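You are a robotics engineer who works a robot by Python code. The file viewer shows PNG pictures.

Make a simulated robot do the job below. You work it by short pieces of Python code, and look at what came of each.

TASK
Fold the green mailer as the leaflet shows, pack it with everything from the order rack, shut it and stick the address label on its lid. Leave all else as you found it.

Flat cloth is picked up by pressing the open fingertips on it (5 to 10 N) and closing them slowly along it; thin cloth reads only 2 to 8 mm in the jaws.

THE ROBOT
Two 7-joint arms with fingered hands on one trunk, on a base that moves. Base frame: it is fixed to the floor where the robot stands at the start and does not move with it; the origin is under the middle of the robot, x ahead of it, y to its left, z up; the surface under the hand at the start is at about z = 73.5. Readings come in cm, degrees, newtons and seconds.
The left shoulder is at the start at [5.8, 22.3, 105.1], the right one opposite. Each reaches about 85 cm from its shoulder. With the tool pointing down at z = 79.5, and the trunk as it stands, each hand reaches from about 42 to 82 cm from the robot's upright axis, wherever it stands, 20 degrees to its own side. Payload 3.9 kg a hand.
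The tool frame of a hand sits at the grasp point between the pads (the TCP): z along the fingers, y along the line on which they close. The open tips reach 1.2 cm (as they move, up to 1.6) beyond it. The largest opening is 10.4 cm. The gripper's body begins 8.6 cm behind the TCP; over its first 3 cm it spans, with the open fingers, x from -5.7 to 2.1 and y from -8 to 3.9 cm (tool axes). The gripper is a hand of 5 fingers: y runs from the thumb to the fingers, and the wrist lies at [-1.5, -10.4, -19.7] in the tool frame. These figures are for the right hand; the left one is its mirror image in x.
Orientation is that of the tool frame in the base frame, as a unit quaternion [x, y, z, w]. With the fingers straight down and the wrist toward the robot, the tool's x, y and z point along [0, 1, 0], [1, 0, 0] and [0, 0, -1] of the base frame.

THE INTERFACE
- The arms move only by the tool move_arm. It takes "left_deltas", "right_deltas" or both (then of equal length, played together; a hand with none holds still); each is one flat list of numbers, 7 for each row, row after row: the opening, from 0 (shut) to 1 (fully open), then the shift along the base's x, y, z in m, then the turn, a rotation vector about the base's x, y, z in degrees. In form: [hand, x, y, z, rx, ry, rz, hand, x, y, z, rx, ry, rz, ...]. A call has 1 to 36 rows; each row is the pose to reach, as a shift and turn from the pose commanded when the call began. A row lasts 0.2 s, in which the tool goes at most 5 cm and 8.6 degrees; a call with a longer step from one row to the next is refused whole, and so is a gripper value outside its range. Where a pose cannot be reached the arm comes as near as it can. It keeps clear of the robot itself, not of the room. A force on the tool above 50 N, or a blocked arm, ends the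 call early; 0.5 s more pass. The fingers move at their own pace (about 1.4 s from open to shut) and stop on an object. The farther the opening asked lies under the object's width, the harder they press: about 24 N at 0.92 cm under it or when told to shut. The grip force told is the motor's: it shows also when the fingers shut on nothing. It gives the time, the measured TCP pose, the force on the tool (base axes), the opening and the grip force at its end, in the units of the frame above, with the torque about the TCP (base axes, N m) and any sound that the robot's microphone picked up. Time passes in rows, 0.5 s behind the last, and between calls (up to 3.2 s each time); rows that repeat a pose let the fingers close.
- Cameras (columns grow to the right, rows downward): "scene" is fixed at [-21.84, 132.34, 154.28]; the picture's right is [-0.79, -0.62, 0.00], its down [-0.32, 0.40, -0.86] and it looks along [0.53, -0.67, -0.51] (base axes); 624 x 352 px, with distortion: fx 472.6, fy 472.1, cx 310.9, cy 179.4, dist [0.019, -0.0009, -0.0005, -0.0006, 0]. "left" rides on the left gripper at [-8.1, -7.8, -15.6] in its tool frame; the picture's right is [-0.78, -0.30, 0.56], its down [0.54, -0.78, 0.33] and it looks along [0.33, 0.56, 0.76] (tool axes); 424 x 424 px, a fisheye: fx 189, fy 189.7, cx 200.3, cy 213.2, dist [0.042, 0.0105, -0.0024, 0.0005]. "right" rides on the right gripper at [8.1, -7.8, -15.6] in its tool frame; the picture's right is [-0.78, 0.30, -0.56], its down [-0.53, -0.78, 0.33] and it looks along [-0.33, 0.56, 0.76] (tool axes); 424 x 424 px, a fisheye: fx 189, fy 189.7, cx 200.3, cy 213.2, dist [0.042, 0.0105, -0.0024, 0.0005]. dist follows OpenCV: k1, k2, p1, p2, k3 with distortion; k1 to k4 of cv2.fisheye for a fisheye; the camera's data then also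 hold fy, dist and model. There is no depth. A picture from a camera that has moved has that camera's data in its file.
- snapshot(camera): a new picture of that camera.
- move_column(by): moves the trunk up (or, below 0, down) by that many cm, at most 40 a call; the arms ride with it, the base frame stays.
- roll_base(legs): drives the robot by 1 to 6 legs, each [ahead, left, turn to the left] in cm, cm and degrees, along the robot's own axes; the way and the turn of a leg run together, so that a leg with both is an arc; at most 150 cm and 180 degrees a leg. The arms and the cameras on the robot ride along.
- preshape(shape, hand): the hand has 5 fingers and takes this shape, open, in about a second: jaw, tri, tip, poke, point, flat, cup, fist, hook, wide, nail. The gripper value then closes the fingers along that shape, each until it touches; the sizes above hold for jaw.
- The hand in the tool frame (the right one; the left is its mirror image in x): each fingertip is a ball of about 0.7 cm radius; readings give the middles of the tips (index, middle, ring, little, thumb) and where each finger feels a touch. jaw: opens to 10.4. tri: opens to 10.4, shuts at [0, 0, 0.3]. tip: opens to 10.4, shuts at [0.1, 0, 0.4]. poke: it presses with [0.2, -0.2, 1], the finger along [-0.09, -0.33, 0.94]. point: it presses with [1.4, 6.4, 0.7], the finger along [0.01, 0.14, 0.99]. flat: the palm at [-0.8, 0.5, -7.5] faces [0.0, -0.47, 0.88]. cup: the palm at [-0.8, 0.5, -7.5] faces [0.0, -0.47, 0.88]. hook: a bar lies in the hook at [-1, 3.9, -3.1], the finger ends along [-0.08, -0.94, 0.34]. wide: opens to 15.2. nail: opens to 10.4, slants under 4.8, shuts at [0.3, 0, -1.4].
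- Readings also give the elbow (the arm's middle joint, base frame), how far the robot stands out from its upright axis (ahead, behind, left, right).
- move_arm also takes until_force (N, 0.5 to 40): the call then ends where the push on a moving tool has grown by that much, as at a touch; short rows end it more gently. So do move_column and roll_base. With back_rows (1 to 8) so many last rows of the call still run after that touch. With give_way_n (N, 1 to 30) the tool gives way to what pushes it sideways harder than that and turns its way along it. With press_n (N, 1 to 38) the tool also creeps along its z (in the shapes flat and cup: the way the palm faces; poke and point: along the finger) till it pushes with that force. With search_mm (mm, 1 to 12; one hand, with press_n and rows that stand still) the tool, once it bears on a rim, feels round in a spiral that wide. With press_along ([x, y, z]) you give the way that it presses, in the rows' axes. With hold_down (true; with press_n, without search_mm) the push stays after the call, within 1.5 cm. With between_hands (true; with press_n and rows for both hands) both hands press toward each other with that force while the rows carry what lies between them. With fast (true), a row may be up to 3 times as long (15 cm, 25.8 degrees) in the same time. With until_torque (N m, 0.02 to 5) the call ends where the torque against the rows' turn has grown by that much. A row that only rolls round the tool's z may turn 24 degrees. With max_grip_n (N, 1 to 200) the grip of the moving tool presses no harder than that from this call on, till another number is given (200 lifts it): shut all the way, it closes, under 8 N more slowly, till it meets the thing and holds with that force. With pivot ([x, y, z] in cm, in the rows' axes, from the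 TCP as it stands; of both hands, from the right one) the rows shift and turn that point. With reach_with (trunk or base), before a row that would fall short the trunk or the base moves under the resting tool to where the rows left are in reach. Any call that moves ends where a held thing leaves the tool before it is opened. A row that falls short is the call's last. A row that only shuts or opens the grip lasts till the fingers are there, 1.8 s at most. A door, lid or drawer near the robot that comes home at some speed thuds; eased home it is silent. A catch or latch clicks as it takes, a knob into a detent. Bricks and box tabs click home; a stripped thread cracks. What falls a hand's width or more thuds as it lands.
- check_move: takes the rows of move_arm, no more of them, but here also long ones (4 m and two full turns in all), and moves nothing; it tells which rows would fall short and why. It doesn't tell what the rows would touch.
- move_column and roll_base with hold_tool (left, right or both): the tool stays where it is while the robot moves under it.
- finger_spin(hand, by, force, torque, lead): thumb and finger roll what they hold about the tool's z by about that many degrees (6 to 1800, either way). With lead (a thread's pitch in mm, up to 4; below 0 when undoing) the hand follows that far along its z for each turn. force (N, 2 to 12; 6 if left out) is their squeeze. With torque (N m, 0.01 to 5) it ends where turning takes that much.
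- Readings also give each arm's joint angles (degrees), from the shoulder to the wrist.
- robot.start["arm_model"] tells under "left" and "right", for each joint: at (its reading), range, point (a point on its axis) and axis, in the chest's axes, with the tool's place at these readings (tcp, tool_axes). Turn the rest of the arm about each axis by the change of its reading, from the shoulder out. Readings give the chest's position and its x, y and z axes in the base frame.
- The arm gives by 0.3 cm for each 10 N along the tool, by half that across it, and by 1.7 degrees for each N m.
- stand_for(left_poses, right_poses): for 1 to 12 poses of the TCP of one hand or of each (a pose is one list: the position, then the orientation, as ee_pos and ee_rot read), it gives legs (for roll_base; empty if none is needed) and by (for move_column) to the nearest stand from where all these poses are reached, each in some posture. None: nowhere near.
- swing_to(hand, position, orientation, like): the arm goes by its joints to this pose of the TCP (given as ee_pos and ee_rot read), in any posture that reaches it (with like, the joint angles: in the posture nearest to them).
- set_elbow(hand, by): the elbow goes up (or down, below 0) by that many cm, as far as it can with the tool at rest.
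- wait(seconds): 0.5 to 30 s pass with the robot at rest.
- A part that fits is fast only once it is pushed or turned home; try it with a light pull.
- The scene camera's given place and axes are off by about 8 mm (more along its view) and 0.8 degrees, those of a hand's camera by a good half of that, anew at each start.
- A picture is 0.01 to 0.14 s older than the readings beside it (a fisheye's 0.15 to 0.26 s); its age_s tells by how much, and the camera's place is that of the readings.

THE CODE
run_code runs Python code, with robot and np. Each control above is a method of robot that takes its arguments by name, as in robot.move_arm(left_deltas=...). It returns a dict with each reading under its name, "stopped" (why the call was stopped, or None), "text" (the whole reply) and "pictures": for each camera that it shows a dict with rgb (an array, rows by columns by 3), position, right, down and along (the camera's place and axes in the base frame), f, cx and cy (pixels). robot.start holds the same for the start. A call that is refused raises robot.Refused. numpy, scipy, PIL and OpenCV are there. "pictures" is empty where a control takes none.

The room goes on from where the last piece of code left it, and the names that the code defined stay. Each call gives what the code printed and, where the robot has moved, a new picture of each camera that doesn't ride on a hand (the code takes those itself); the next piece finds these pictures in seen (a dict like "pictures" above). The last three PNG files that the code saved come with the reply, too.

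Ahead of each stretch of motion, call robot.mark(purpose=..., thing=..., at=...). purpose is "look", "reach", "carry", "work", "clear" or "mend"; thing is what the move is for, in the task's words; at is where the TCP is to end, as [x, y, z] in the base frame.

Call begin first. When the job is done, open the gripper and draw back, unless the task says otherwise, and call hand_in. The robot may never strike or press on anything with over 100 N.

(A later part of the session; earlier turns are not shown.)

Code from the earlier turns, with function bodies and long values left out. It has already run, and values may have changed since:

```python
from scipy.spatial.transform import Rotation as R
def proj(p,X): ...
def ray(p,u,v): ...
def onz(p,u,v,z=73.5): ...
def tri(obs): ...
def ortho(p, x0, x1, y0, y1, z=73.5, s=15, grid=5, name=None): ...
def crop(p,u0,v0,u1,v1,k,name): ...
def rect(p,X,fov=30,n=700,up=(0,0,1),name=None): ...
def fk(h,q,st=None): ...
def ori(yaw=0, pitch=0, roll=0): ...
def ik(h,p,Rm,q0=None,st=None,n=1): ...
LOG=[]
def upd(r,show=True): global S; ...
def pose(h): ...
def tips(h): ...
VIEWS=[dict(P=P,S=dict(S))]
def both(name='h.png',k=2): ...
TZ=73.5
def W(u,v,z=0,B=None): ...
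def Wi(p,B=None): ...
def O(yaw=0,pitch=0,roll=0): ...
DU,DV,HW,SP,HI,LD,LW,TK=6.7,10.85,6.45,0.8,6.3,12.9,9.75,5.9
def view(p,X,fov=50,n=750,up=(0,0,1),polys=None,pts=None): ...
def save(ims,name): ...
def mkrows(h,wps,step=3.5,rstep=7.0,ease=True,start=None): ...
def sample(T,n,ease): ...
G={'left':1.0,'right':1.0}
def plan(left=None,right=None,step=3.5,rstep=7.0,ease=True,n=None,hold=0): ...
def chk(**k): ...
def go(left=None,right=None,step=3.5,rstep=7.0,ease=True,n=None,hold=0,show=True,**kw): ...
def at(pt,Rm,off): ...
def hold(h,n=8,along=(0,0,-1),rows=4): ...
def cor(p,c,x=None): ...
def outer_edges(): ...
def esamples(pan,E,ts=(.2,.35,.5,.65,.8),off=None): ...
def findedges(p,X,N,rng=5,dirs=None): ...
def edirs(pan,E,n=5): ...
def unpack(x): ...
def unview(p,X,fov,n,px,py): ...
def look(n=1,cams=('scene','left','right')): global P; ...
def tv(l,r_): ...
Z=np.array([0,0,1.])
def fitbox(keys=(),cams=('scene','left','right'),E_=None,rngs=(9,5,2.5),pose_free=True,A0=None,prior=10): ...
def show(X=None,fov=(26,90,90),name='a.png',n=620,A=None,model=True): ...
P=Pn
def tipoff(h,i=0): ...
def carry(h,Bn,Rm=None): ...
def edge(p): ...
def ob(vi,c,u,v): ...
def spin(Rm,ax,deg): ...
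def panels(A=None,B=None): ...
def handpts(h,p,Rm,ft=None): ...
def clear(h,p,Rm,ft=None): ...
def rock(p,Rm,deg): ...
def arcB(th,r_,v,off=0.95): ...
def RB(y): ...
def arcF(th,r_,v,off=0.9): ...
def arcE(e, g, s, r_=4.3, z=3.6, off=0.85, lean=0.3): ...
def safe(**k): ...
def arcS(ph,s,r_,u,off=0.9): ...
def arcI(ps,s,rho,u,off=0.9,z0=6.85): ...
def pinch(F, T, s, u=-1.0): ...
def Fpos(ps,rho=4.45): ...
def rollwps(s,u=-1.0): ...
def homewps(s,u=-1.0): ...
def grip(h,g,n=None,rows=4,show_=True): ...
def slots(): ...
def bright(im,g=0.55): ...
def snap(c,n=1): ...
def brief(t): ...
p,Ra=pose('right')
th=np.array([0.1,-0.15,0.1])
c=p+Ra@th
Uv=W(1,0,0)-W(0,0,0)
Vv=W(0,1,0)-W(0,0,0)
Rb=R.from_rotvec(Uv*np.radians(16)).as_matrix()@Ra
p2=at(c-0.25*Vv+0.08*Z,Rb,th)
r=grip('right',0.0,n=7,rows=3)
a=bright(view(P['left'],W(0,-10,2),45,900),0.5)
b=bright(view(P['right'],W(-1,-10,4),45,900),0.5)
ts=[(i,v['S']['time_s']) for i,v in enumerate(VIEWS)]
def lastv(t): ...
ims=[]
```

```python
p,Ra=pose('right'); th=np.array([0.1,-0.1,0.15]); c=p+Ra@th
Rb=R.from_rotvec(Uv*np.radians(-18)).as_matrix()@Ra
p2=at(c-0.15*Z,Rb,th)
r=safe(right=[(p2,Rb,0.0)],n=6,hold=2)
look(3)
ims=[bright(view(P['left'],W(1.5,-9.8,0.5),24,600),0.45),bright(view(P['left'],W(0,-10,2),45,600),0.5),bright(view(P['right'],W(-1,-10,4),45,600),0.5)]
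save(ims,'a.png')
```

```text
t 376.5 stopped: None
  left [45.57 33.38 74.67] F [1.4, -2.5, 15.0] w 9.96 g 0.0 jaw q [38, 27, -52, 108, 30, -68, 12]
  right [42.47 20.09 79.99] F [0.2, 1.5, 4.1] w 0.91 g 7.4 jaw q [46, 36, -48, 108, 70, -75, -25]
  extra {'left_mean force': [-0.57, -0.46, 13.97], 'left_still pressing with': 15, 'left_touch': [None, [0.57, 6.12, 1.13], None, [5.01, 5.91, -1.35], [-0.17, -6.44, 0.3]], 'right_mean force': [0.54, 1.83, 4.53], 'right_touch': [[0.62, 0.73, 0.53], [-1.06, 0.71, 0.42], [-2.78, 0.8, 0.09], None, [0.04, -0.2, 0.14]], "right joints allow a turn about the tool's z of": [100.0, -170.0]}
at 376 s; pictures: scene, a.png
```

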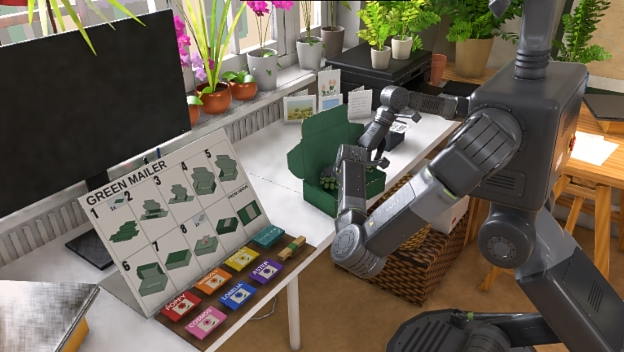

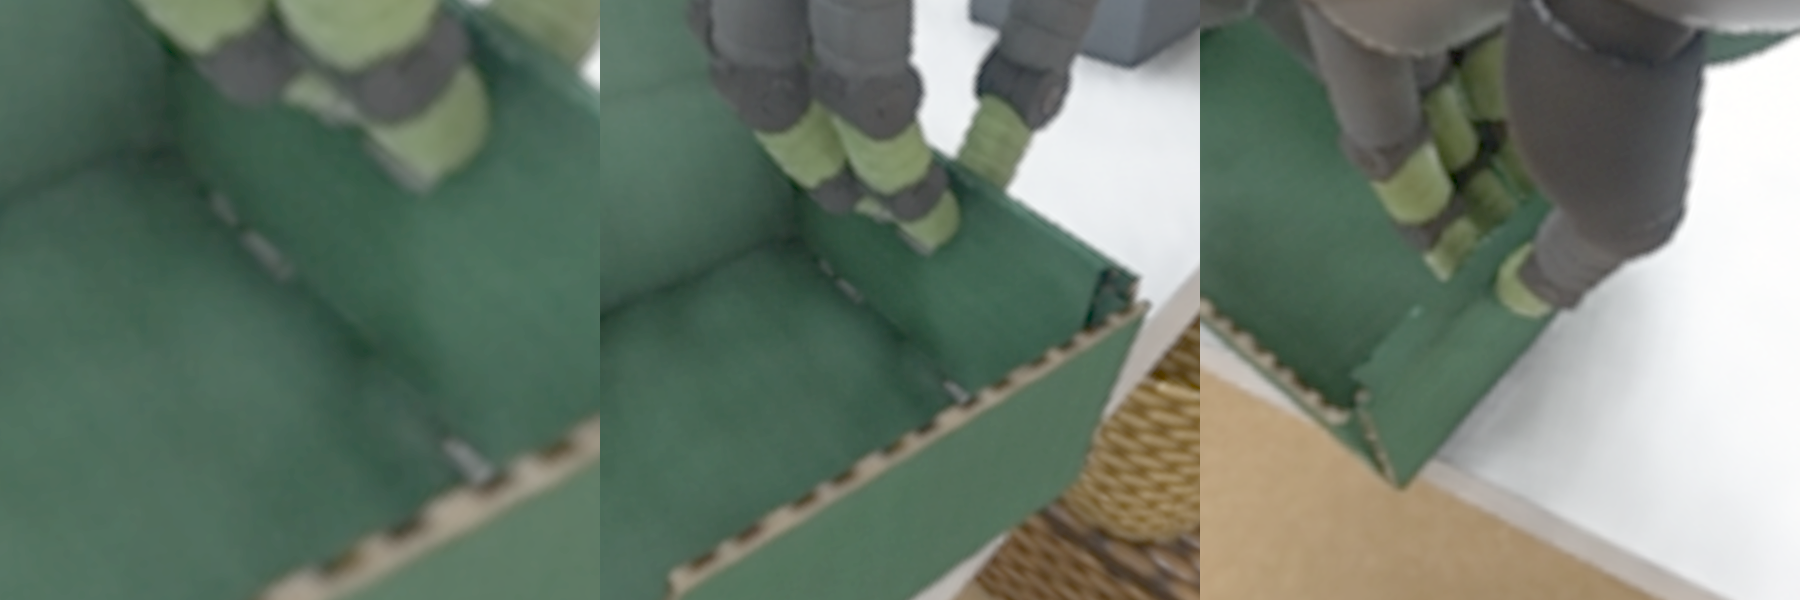

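```python
p,Ra=pose('left')
pa=p+1.2*Z; pb=p+9.5*Z-1.0*Uv
robot.mark(purpose='clear',thing='green mailer',at=[float(x) for x in pb])
r=safe(left=[(pa,Ra,0.8),(pb,Ra,0.55)],step=2.5)
look(3)
ims=[bright(view(P['left'],W(0,-9.8,0.5),30,800),0.45),bright(view(P['right'],W(0,9.8,1),40,800),0.45)]
save(ims,'a.png')
show(name='b.png')
```

```text
t 377.8 stopped: stopped in row 4 (left hand): the held thing left the tool; the commanded pose is now the measured one
  left [45.36 33.66 76.64] F [0.9, 0.0, 0.6] w 3.8 g 19.7 jaw q [40, 27, -51, 110, 33, -73, 12]
  right [42.49 20.04 80.  ] F [0.6, -0.4, 1.1] w 1.0 g 7.1 jaw q [46, 36, -48, 108, 70, -75, -25]
  extra {'right_touch': [[0.62, 0.59, 0.4], [-1.08, 0.69, 0.43], [-2.82, 0.71, 0.07], None, [0.14, -0.22, 0.08]], "left joints allow a turn about the tool's z of": [190.0, -90.0], 'stopped in row 4 (left hand)': 'the held thing left the tool; the commanded pose is now the measured one'}
at 378 s; pictures: scene, a.png, b.png
```

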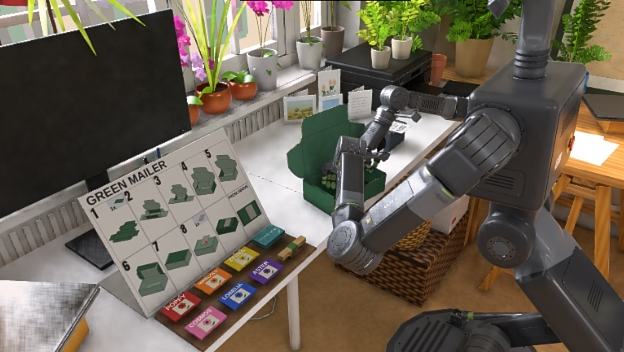

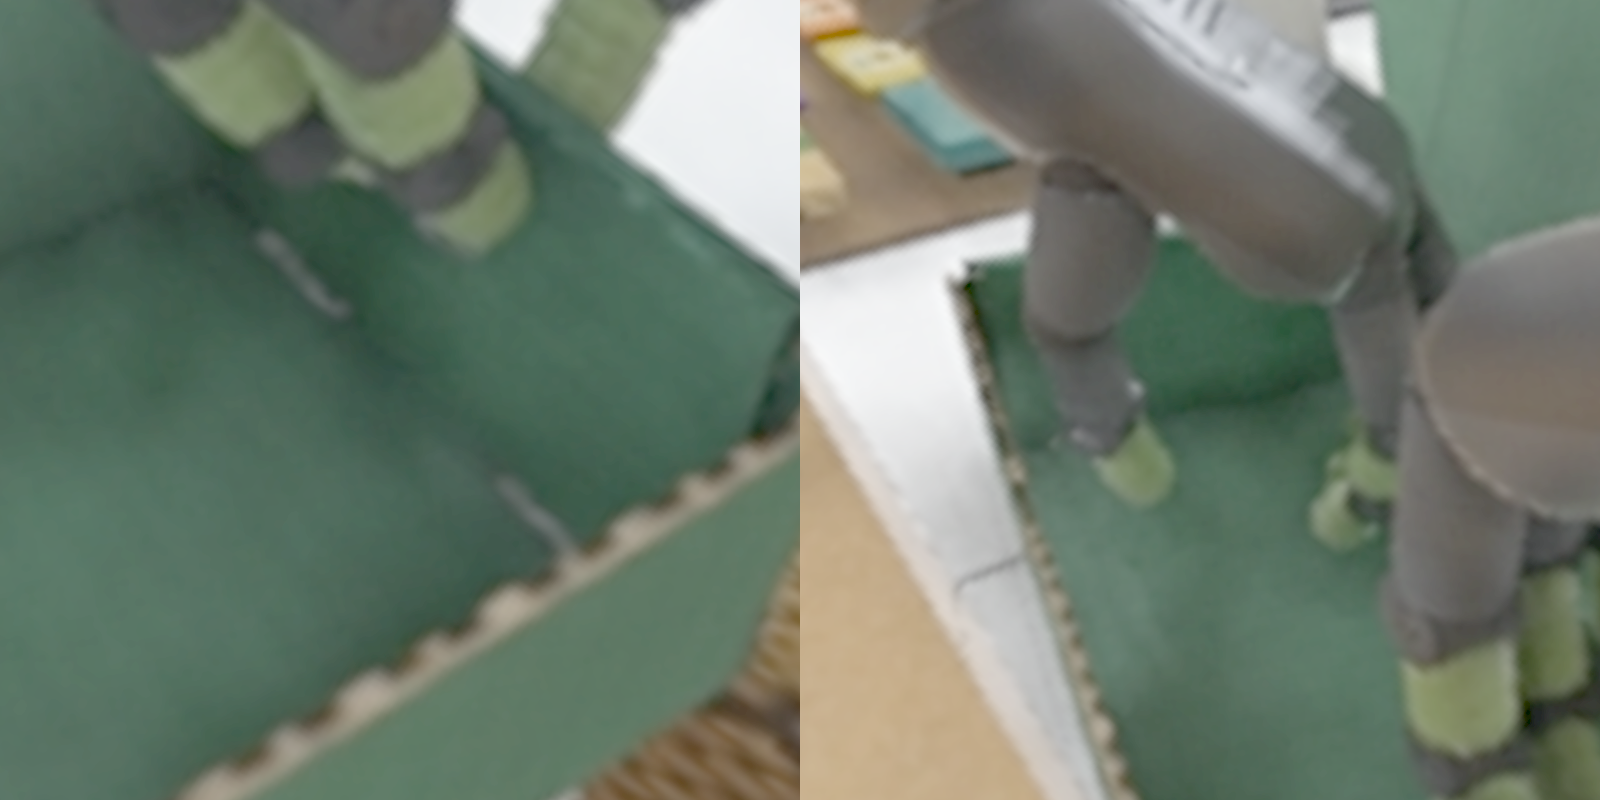

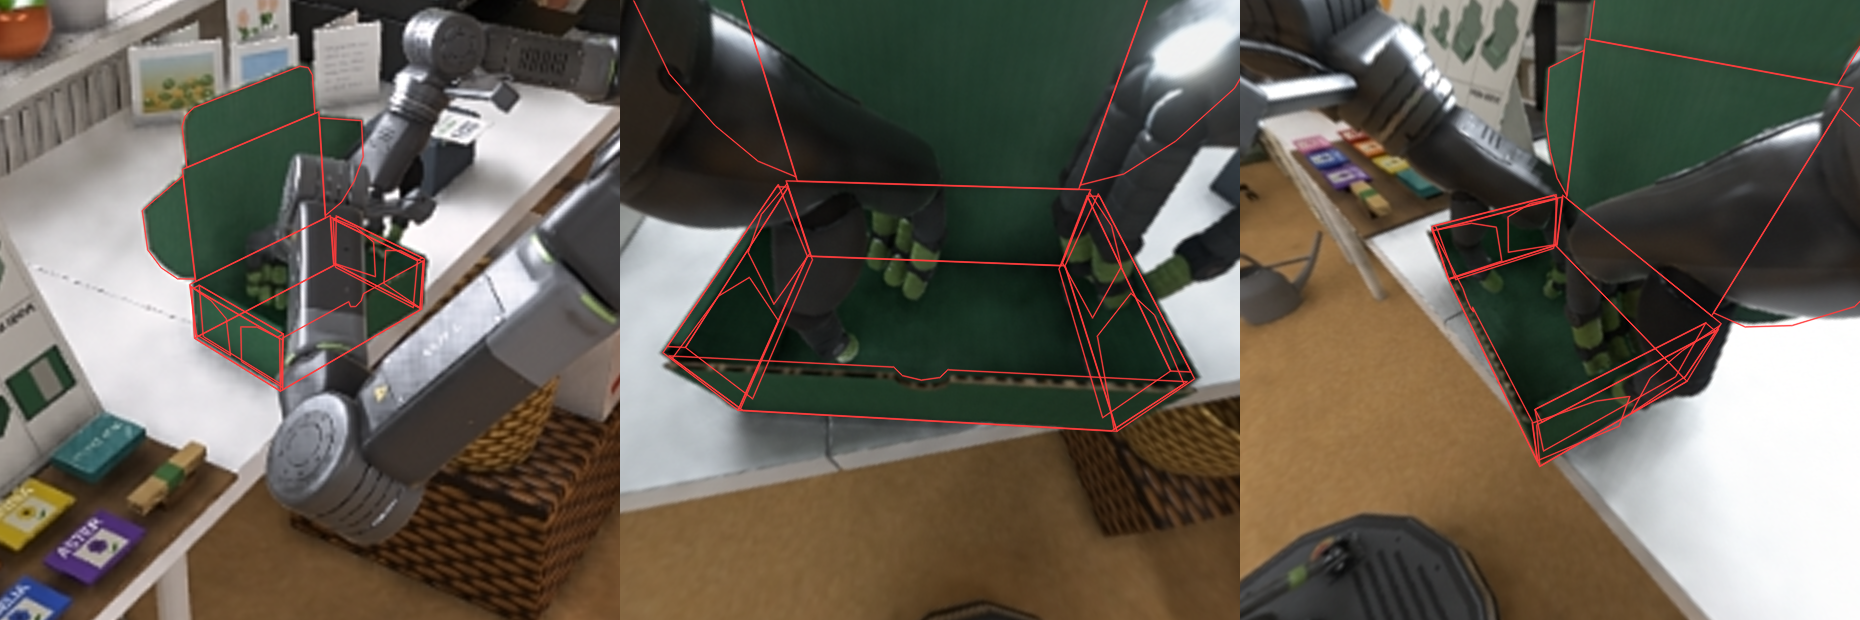

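```python
p,Ra=pose('left'); G['left']=0.5
pb=p+7.5*Z-0.5*Uv
pr,Rr=pose('right'); Rn=O(90,0)
robot.mark(purpose='mend',thing='right side wall of the green mailer',at=[float(x) for x in W(-1.0,-11.3,7.9)])
r=grip('right',0.2,rows=2)
look(3); im0=bright(view(P['left'],W(0,-9.8,0.5),30,600),0.45)
r=safe(left=[(pb,Ra,0.5)],right=[(pr+1.6*Z,Rn,0.2),(W(-0.9,-11.85,8.1),Rn,0.2)],step=2.5)
look(3)
ims=[im0,bright(view(P['left'],W(0,-9.8,1.5),30,600),0.45),bright(view(P['right'],W(0,9.8,1),40,600),0.45)]
save(ims,'a.png'); print([np.round(Wi(t),2) for t in tips('right')])
```

```text
t 380.8 stopped: None
  left [45.32 33.65 76.59] F [-0.3, -0.5, 0.1] w 6.72 g 0.0 jaw q [40, 27, -51, 110, 33, -73, 12]
  right [42.37 20.04 79.93] F [-0.5, 0.7, 0.1] w 2.0 g 0.0 jaw q [46, 36, -48, 108, 70, -75, -25]
  extra {'left_mean force': [0.12, -0.12, 0.06], 'right_mean force': [-0.11, 0.06, 0.27], "right joints allow a turn about the tool's z of": [90.0, -170.0]}
t 382.8 stopped: None
  left [44.65 33.98 84.16] F [-0.4, -0.3, 0.2] w 5.16 g 0.0 jaw q [46, 27, -47, 117, 39, -84, 15]
  right [42.52 18.82 81.59] F [0.1, 0.4, 0.3] w 1.99 g 0.0 jaw q [46, 39, -45, 109, 74, -75, -26]
  extra {'right_touch': [None, [-1.61, 1.54, 1.22], None, None, None], "left joints allow a turn about the tool's z of": [200.0, -60.0], "right joints allow a turn about the tool's z of": [100.0, -170.0]}
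[array([ -1.52, -10.14,   7.69]), array([  0.17, -10.1 ,   7.66]), array([  1.84, -10.05,   8.13]), array([ 3.31, -9.78,  9.28]), array([ -0.95, -13.65,   7.72])]
at 383 s; pictures: scene, a.png
```

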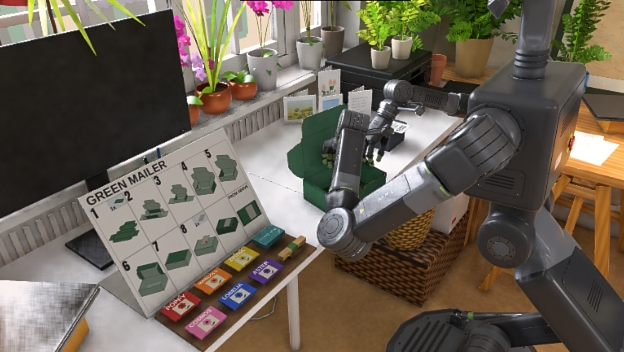

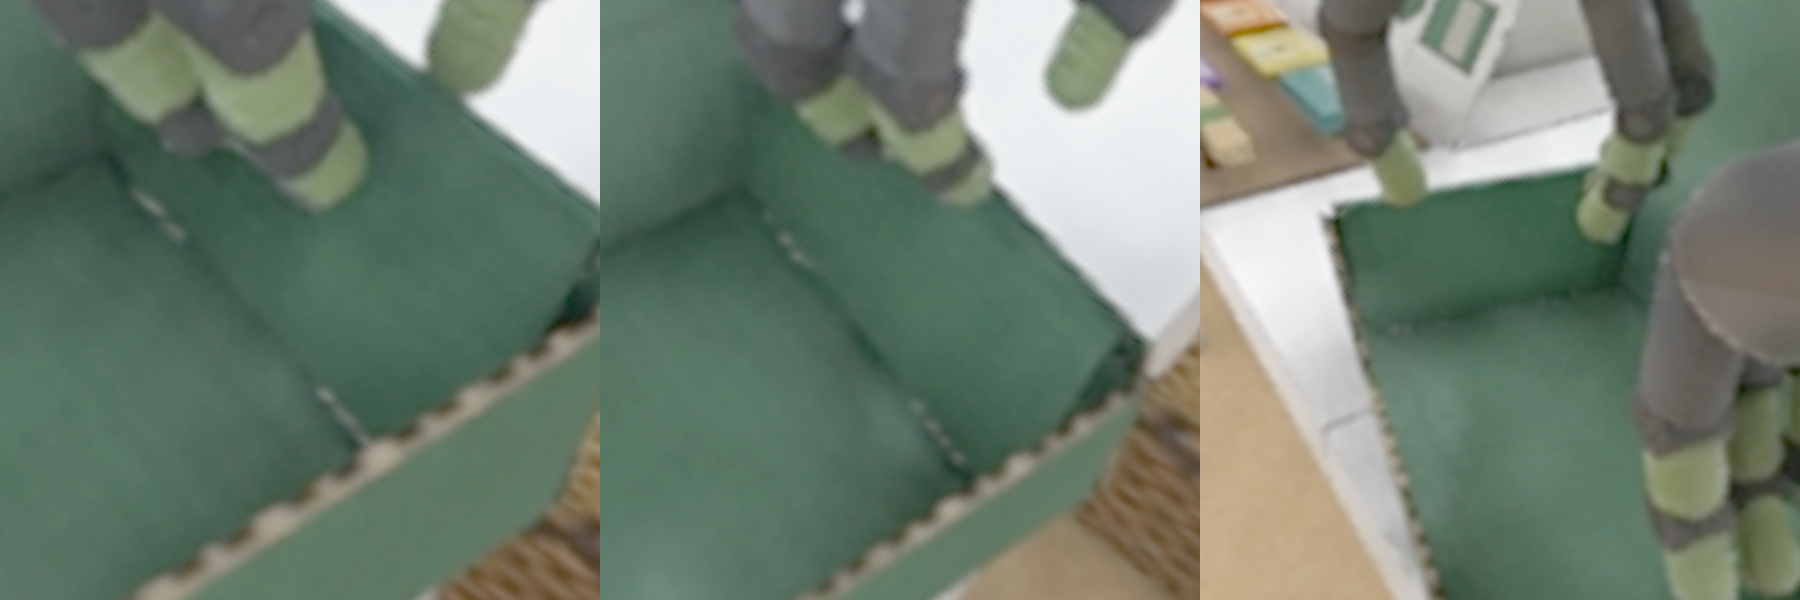

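```python
robot.mark(purpose='work',thing='right side wall of the green mailer',at=[float(x) for x in W(-0.9,-11.85,7.5)])
r=robot.move_arm(right_deltas=[0.2,0,0,0,0,0,0]*6,press_n=12,press_along=[0,0,-1]); upd(r); LOG.append(r['text'])
look(3)
ims=[bright(view(P['left'],W(0,-9.8,1.5),30,800),0.45),bright(view(P['right'],W(-2,-10,4),45,800),0.45)]
save(ims,'a.png'); print([np.round(Wi(t),2) for t in tips('right')])
```

```text
t 384.6 stopped: None
  left [44.56 33.84 84.13] F [-0.3, 0.6, -0.2] w 5.16 g 0.1 jaw q [46, 27, -48, 117, 39, -84, 15]
  right [42.58 18.88 81.5 ] F [0.0, 0.6, 13.5] w 1.95 g 0.0 jaw q [46, 39, -45, 109, 73, -74, -27]
  extra {'left_mean force': [-0.06, 0.15, -0.04], 'right_mean force': [0.35, 1.36, 9.93], 'right_touch': [None, [-0.74, 1.35, 1.1], None, None, None], "right joints allow a turn about the tool's z of": [100.0, -170.0]}
[array([ -1.47, -10.07,   7.61]), array([  0.18, -10.09,   7.71]), array([ 1.88, -9.98,  8.09]), array([ 3.35, -9.72,  9.25]), array([ -0.9 , -13.57,   7.61])]
at 385 s; pictures: scene, a.png
```

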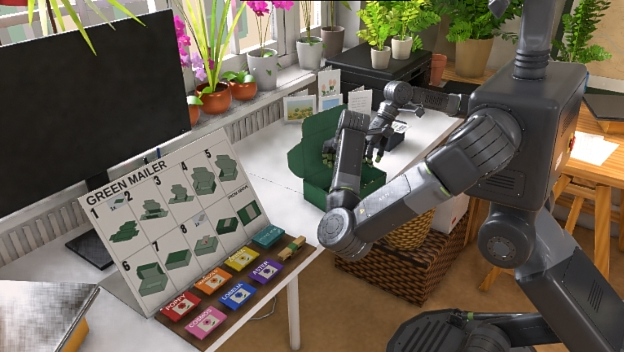

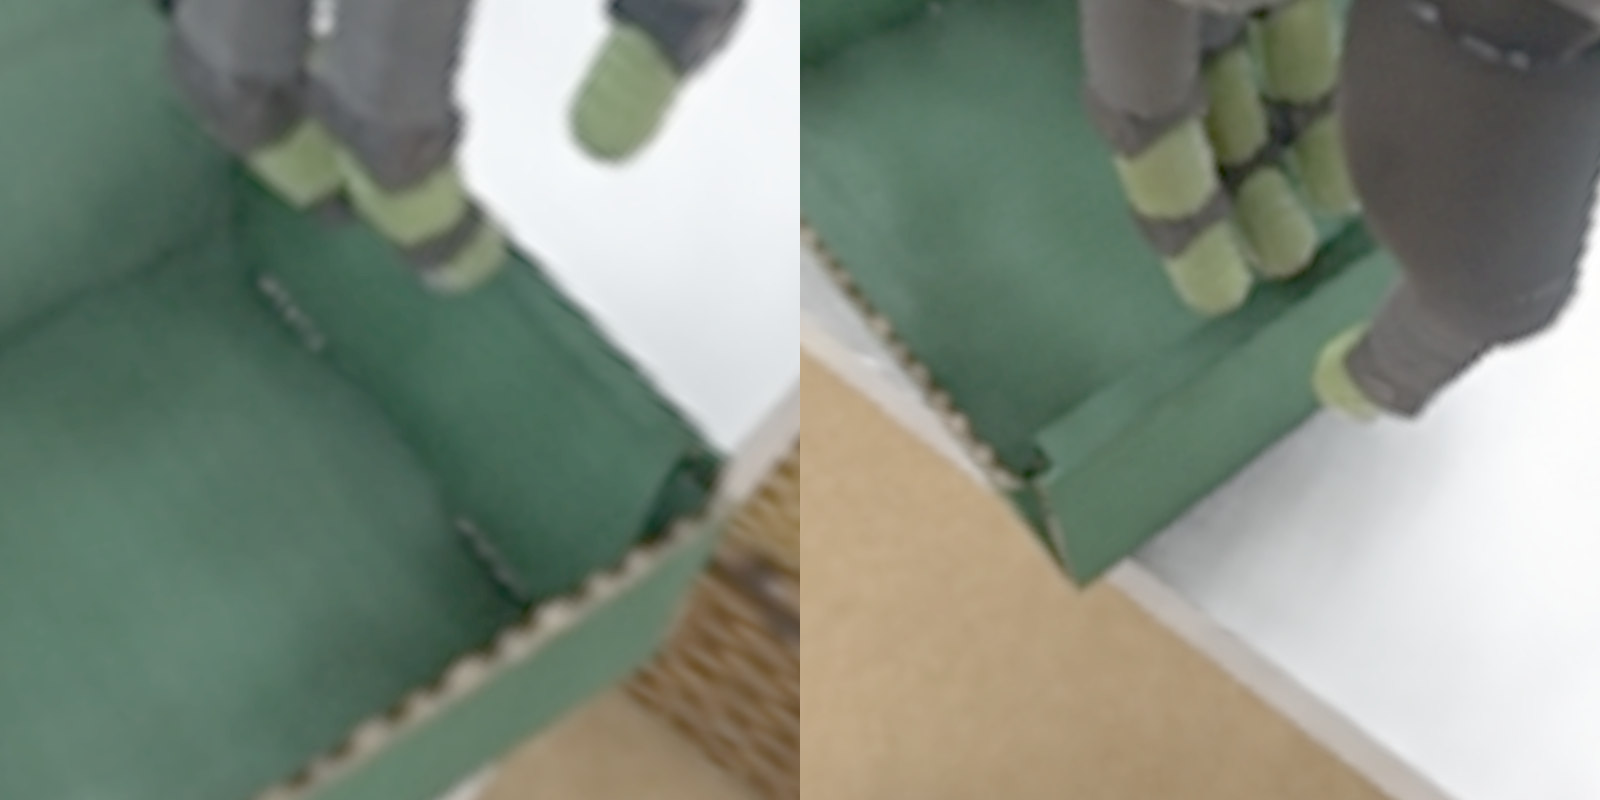

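```python
look(6)
print(np.round(Wi(P['left']['position']),1),np.round(Wi(P['right']['position']),1))
ims=[bright(view(P['left'],W(-5.5,10.3,4),24,600),0.45),bright(view(P['left'],W(-5.5,-10.3,4),28,600),0.45),bright(view(P['right'],W(-6.3,-10.3,5),20,600),0.45)]
save(ims,'a.png')
ims=[bright(view(P['left'],W(0,10,1),30,600),0.45),bright(view(P['right'],W(0,10,2),28,600),0.45),bright(view(P['scene'],W(0,0,3),12,600),0.5)]
save(ims,'b.png')
```

```text
[-13.5  -0.6  25.5] [ -9.1 -18.7  23.5]
at 385 s; pictures: a.png, b.png
```

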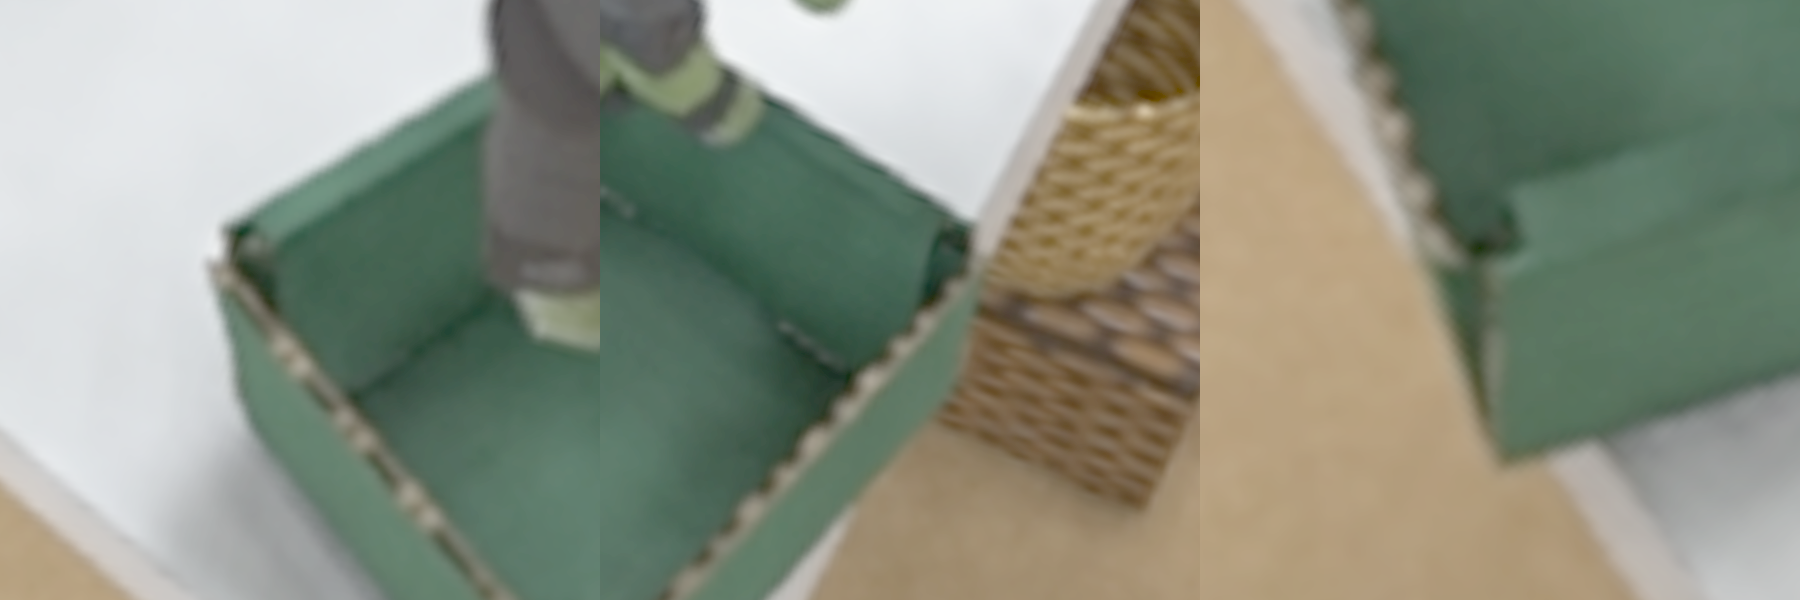

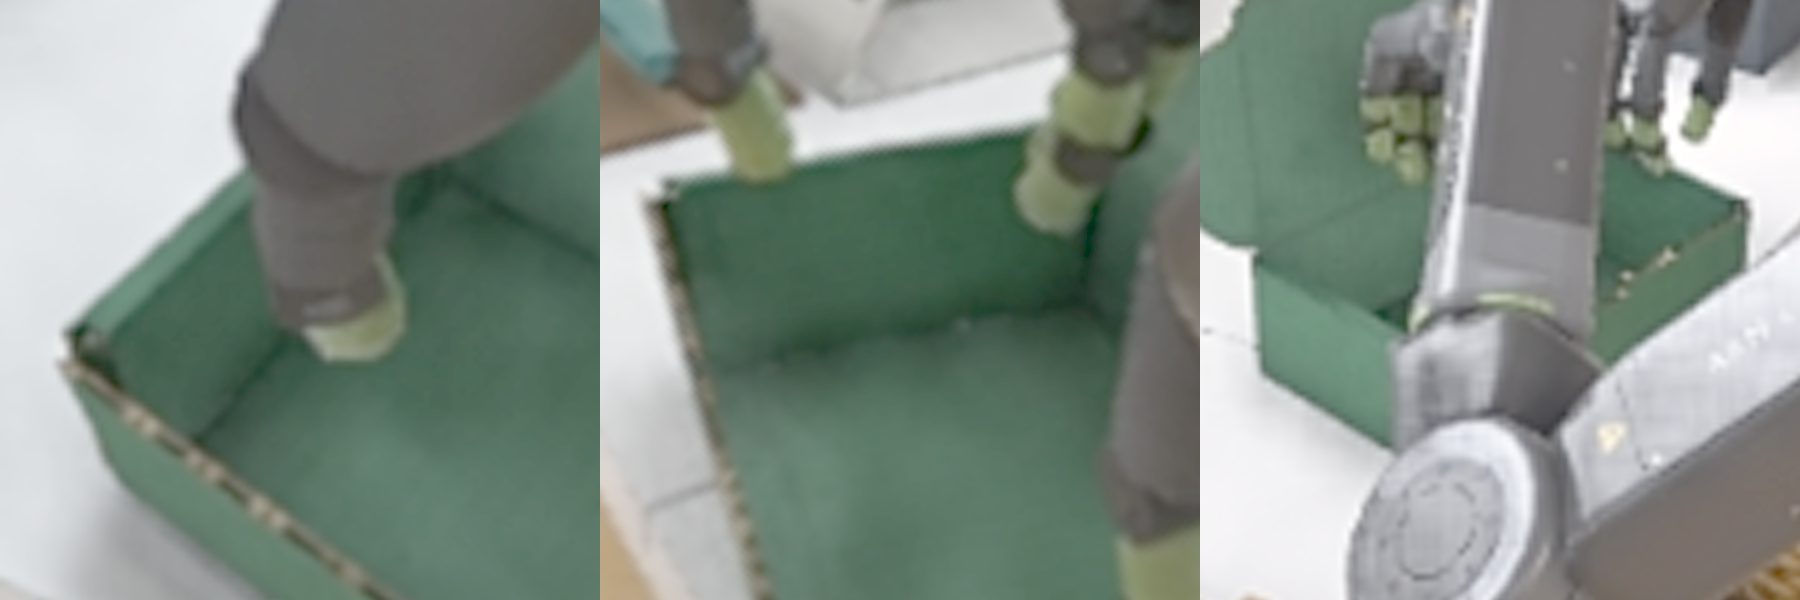

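```python
pl,Rl=pose('left'); pr,Rr=pose('right')
Ra=R.from_rotvec(Vv*np.radians(5)).as_matrix()@O(90,10)
ci=np.array([0.6,0.45,0.37])   # index contact when pinching
pp=at(W(-1.7,-10.1,6.35),Ra,ci); print(np.round(Wi(pp),2))
pl2=W(-0.8,3.6,2.1)
robot.mark(purpose='mend',thing='right side wall of the green mailer',at=[float(x) for x in pp])
r=safe(left=[(pl2,Rl,0.5)],right=[(pr+0.45*Z+0.4*Vv,Rr,0.2),(pp+1.2*Z+0.15*Vv,Ra,0.2),(pp,Ra,0.2)],step=2.5,rstep=5)
r=hold('left',n=6,rows=4)
print([np.round(Wi(t),2) for t in tips('right')])
```

```text
[ -1.08 -10.61   6.58]
t 386.1 stopped: None
  left [45.68 33.77 75.75] F [0.6, 0.0, -0.6] w 5.16 g 0.1 jaw q [39, 27, -51, 109, 32, -71, 11]
  right [42.66 19.97 79.22] F [-0.4, -0.1, -0.5] w 2.0 g 0.1 jaw q [40, 38, -42, 103, 82, -68, -35]
  extra {"left joints allow a turn about the tool's z of": [190.0, -100.0], "right joints allow a turn about the tool's z of": [110.0, -160.0]}
t 387.4 stopped: None
  left [45.69 33.93 75.  ] F [0.2, 0.9, 6.5] w 5.17 g 0.1 jaw q [38, 27, -51, 108, 32, -70, 11]
  right [42.57 19.96 79.33] F [0.6, 0.5, 0.7] w 2.0 g 0.0 jaw q [40, 38, -42, 103, 82, -68, -35]
  extra {'left_mean force': [0.09, 0.18, 2.37], 'left_still pressing with': 6, 'left_touch': [[-0.84, 3.47, 1.24], None, None, None, [-0.27, -3.77, 1.19]], 'right_mean force': [-0.26, 0.0, -0.09], "left joints allow a turn about the tool's z of": [190.0, -100.0]}
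[array([-1.7 , -8.97,  5.77]), array([-0.05, -8.95,  5.62]), array([ 1.69, -8.96,  5.87]), array([ 3.28, -8.89,  6.88]), array([ -1.2 , -12.44,   5.18])]
at 387 s; pictures: scene
```

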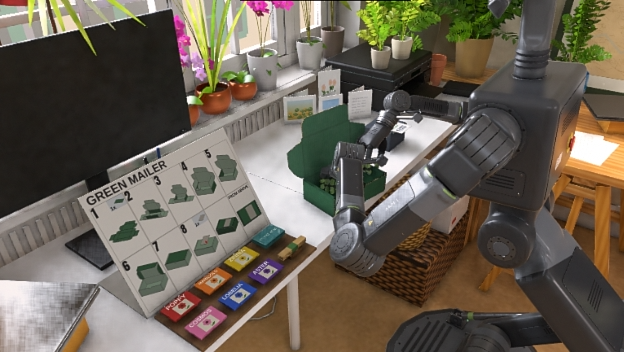

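```python
pr,Rr=pose('right'); print(np.round(Wi(pr),2))
r=safe(right=[(pp-0.05*Z,Ra,0.17),(pp-0.05*Z,Ra,0.0)],n=4,hold=2,max_grip_n=22)
p,Rm=pose('right')
print([np.round(Wi(p+Rm@np.array(t)),2) for t in r['right_touch'] if t])
look(3); im0=bright(view(P['left'],W(0,-9.8,2),40,600),0.45)
th=np.array([0.0,-0.4,0.2]); c=p+Rm@th
Rb=R.from_rotvec(Uv*np.radians(14)).as_matrix()@Rm
r=safe(right=[(at(c+0.05*Z,Rb,th),Rb,0.0)],n=7,hold=2)
p,Rm=pose('right')
print([np.round(Wi(p+Rm@np.array(t)),2) for t in r['right_touch'] if t])
look(3)
save([im0,bright(view(P['left'],W(0,-9.8,2),40,600),0.45),bright(view(P['right'],W(-2,-10,4),45,600),0.45)],'a.png')
```

```text
[ -1.11 -10.7    5.83]
t 389.0 stopped: None
  left [45.7  33.9  75.05] F [0.4, 1.6, 6.3] w 5.17 g 0.0 jaw q [38, 27, -51, 108, 32, -70, 11]
  right [42.47 19.99 79.82] F [-0.4, -2.2, -0.5] w 0.92 g 22.6 jaw q [40, 38, -41, 104, 82, -68, -35]
  extra {'left_mean force': [0.63, 1.32, 6.19], 'left_still pressing with': 6, 'left_touch': [[-1.02, 3.5, 1.21], None, None, None, [-0.25, -3.71, 1.23]], 'right_mean force': [-0.84, -1.73, 0.15], 'right_touch': [[0.47, 0.46, 0.21], [-1.08, 0.5, 0.1], [-2.85, 0.46, -0.02], [-4.27, 0.5, -0.94], [0.06, -0.42, 0.19]], "right joints allow a turn about the tool's z of": [110.0, -160.0]}
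[array([ -1.69, -10.2 ,   6.23]), array([ -0.14, -10.18,   6.21]), array([  1.63, -10.23,   6.17]), array([  3.13, -10.35,   6.95]), array([ -1.29, -11.07,   6.07])]
t 391.7 stopped: None
  left [45.74 33.9  75.04] F [0.8, 0.3, 6.3] w 5.22 g 0.1 jaw q [38, 27, -51, 108, 32, -70, 11]
  right [42.64 19.97 80.07] F [-1.4, -0.7, -0.6] w 0.86 g 22.4 jaw q [31, 39, -34, 102, 94, -60, -50]
  extra {'left_mean force': [0.51, 0.33, 6.27], 'left_still pressing with': 6, 'left_touch': [[-1.06, 3.48, 1.16], None, None, None, [-0.42, -3.81, 1.24]], 'right_mean force': [-1.37, -0.67, 0.02], 'right_touch': [[0.72, 0.53, 0.26], [-1.11, 0.58, 0.24], [-2.69, 0.71, -0.13], [-4.26, 0.65, -0.94], [0.11, -0.44, 0.25]], "right joints allow a turn about the tool's z of": [120.0, -150.0]}
[array([ -1.78, -10.11,   6.61]), array([  0.05, -10.02,   6.5 ]), array([  1.66, -10.02,   6.76]), array([  3.29, -10.36,   7.34]), array([ -1.18, -10.98,   6.17])]
at 392 s; pictures: scene, a.png
```

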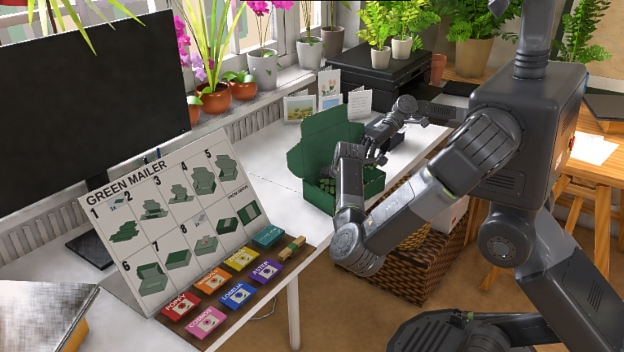

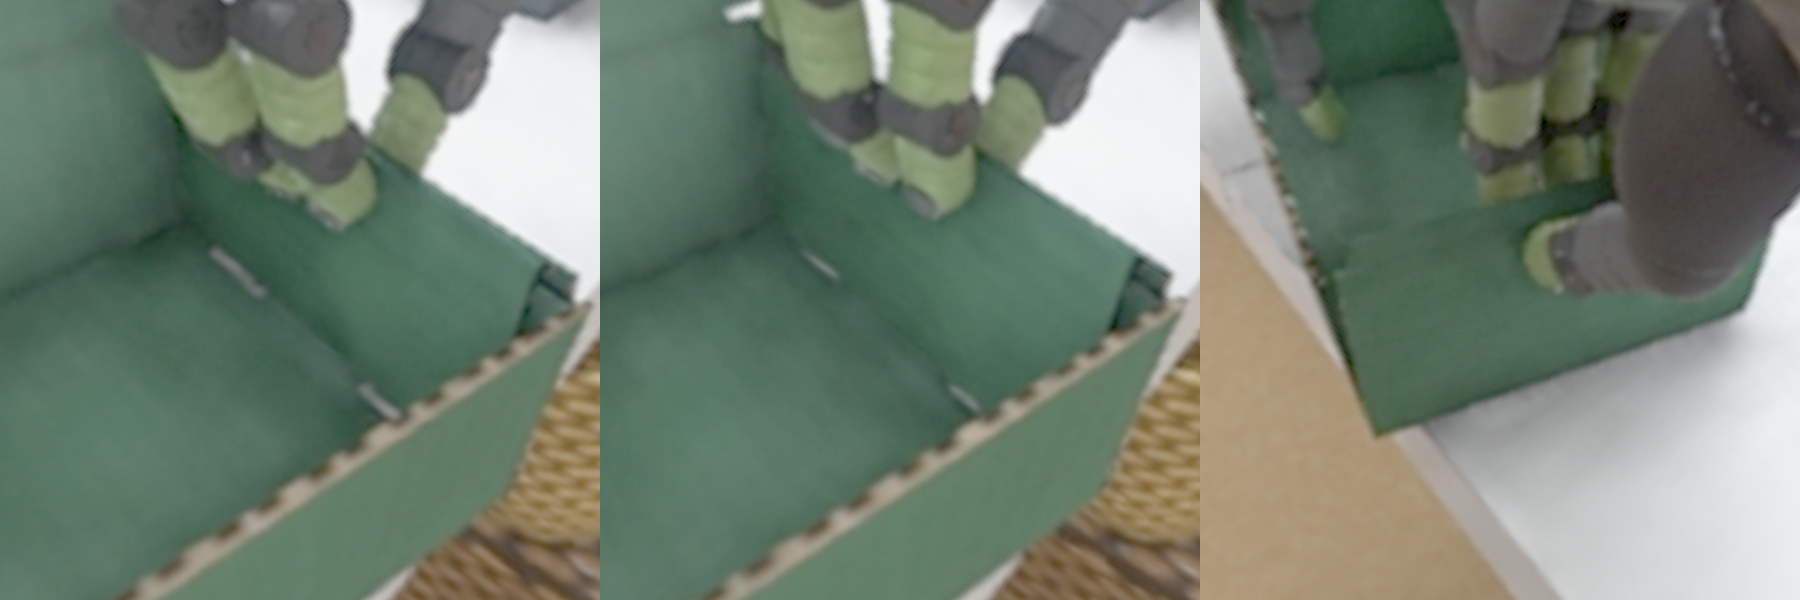

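```python
im0=bright(view(P['left'],W(0,-9.8,2),40,600),0.45)
r=grip('right',0.0,n=14,rows=3)
look(3)
save([im0,bright(view(P['left'],W(0,-9.8,2),40,600),0.45),bright(view(P['left'],W(0.5,-9.8,0.5),24,600),0.45)],'a.png')
```

```text
t 392.7 stopped: None
  left [45.7  33.88 75.02] F [0.1, -0.4, 6.9] w 5.25 g 0.1 jaw q [38, 27, -51, 108, 32, -70, 11]
  right [42.63 20.01 80.11] F [-1.2, 0.8, -0.4] w 0.93 g 13.9 jaw q [31, 39, -34, 102, 94, -60, -50]
  extra {'left_mean force': [0.22, 0.21, 6.47], 'left_still pressing with': 6, 'left_touch': [[-1.05, 3.69, 1.19], None, None, None, [-0.34, -3.8, 1.26]], 'right_mean force': [-1.04, -0.72, 0.14], 'right_touch': [[0.69, 0.63, 0.17], [-1.04, 0.58, 0.19], [-2.81, 0.6, -0.13], [-4.26, 0.57, -0.81], [0.12, -0.58, 0.48]], "right joints allow a turn about the tool's z of": [120.0, -150.0]}
at 393 s; pictures: scene, a.png
```

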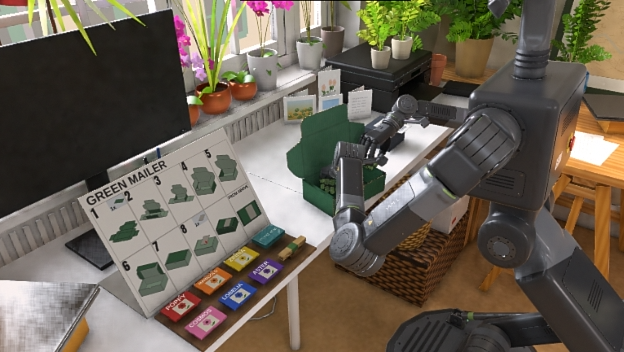

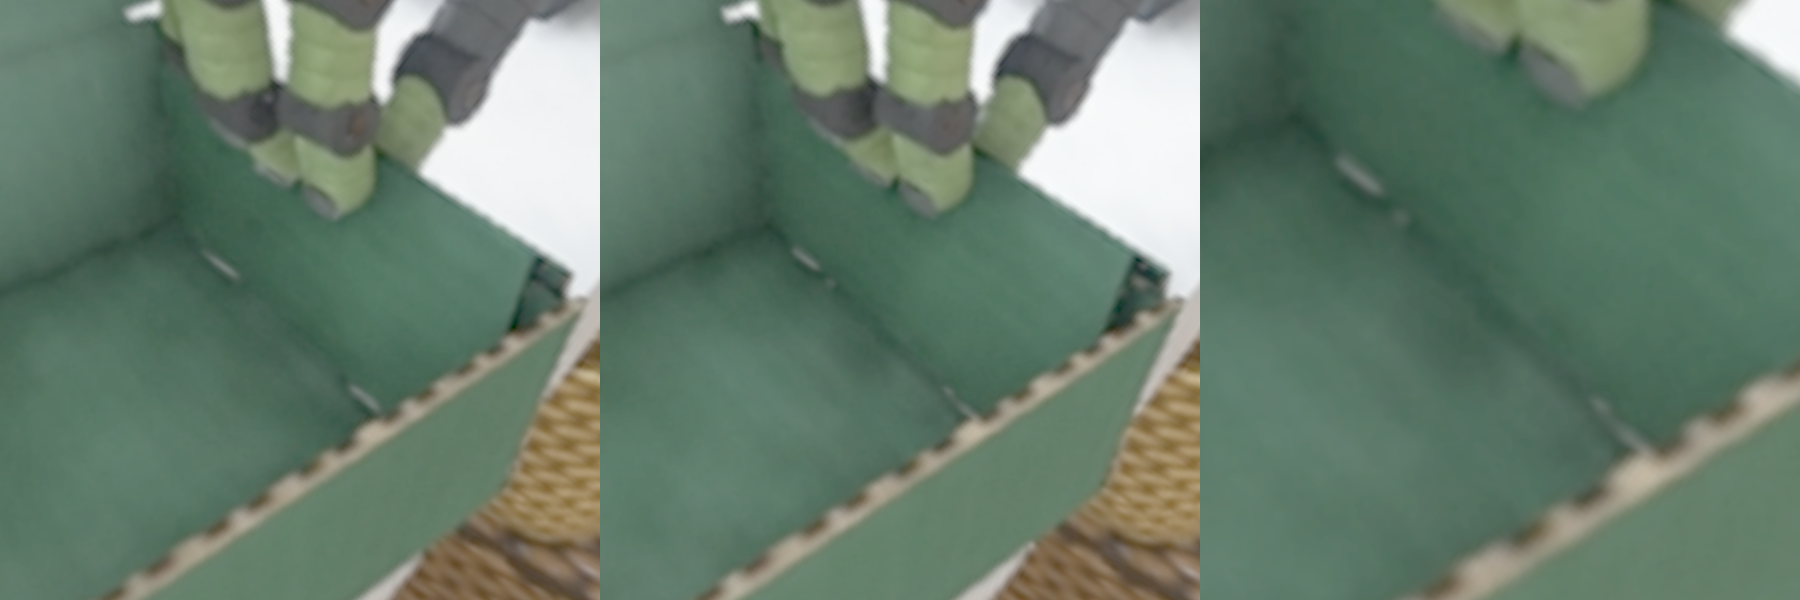

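```python
im0=bright(view(P['left'],W(0,-9.8,2),40,600),0.45)
r=grip('right',0.0,n=7,rows=4)
look(3)
save([im0,bright(view(P['left'],W(0,-9.8,2),40,600),0.45),bright(view(P['left'],W(0.5,-9.8,0.5),24,600),0.45)],'a.png')
```

```text
t 393.7 stopped: None
  left [45.73 33.9  75.02] F [0.1, -0.2, 6.5] w 5.19 g 0.2 jaw q [38, 27, -51, 108, 32, -70, 11]
  right [42.67 19.98 80.2 ] F [-1.5, -0.1, -0.5] w 1.13 g 7.3 jaw q [31, 39, -34, 102, 94, -60, -50]
  extra {'left_mean force': [0.04, -0.24, 6.05], 'left_still pressing with': 6, 'left_touch': [[-1.0, 3.58, 1.21], None, None, None, [-0.42, -3.86, 1.18]], 'right_mean force': [-1.04, -0.55, 0.03], 'right_touch': [[0.64, 0.53, 0.23], [-1.11, 0.51, 0.27], [-2.77, 0.6, -0.03], None, [0.15, -0.59, 0.49]], "right joints allow a turn about the tool's z of": [120.0, -150.0]}
at 394 s; pictures: scene, a.png
```

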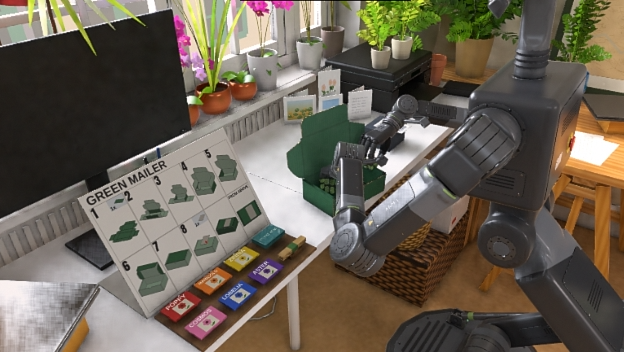

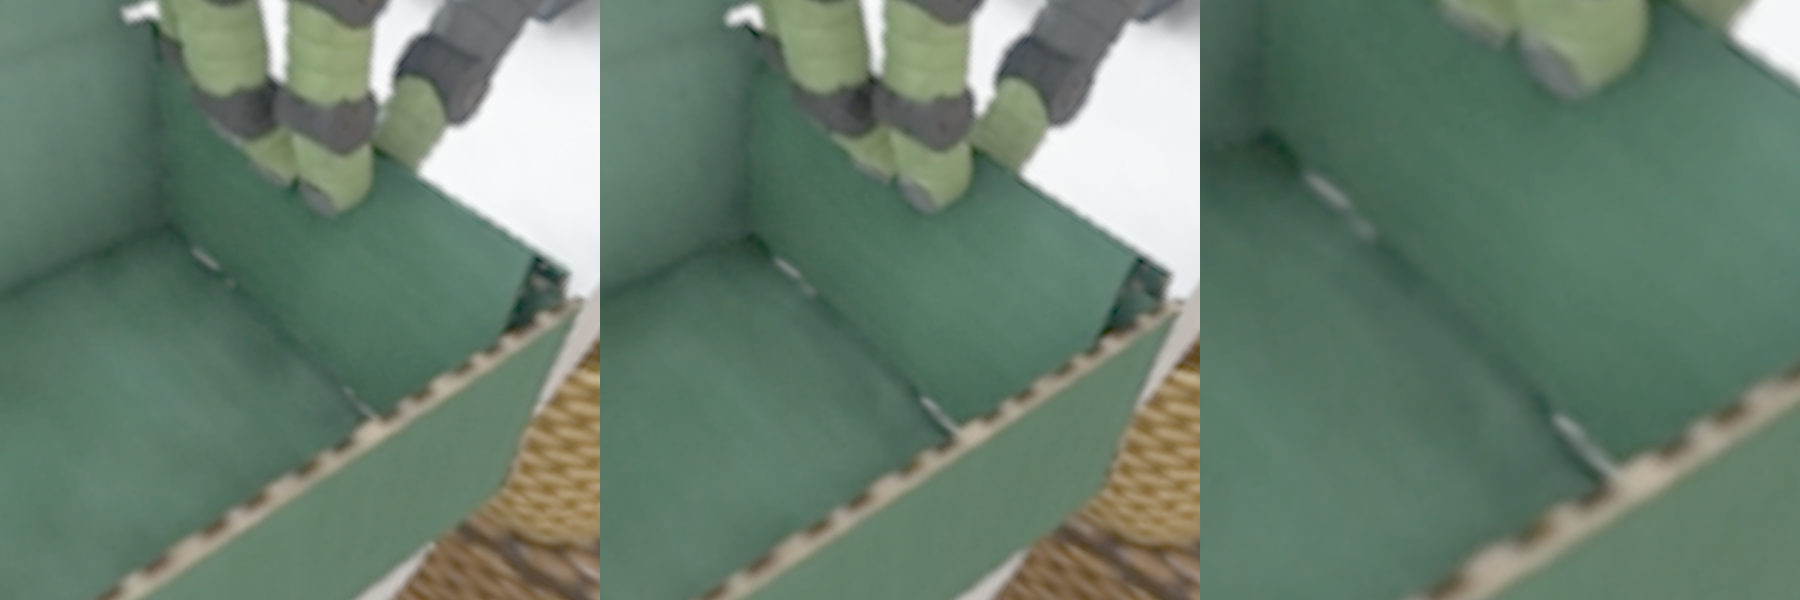

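```python
print(HW,SP,HI,DV,DU,TZ,LD,LW,TK)
ims=[]
for t in (330.2,337.0,341.9,350.1):
    try:
        v=lastv(t); ims.append(bright(view(v['P']['left'],W(0.5,-9.0,1.5,v['BOX']),36,600),0.45))
    except Exception as e: print(t,e)
save(ims,'a.png')
ims=[]
for t in (249.2,258.0,264.1,268.4):
    try:
        v=lastv(t); ims.append(bright(view(v['P']['right'],W(0.5,8.5,2.5,v['BOX']),45,470),0.45))
    except Exception as e: print(t,e)
save(ims,'b.png')
print([(i,v['S']['time_s']) for i,v in enumerate(VIEWS)][:44])
```

```text
6.45 0.8 6.3 10.85 6.7 73.5 12.9 9.75 5.9
330.2 list index out of range
[(0, 0.0), (1, 8.1), (2, 8.1), (3, 9.7), (4, 15.7), (5, 25.0), (6, 25.0), (7, 34.6), (8, 38.3), (9, 40.3), (10, 42.2), (11, 46.9), (12, 51.6), (13, 60.1), (14, 66.8), (15, 67.7), (16, 72.1), (17, 78.4), (18, 82.3), (19, 88.4), (20, 94.4), (21, 99.3), (22, 103.3), (23, 106.0), (24, 117.7), (25, 121.7), (26, 135.1), (27, 142.3), (28, 146.6), (29, 149.2), (30, 155.5), (31, 159.2), (32, 159.2), (33, 166.0), (34, 170.6), (35, 174.0), (36, 175.7), (37, 181.4), (38, 184.5), (39, 186.2), (40, 193.0), (41, 200.5), (42, 207.8), (43, 217.9)]
at 394 s; pictures: a.png, b.png
```

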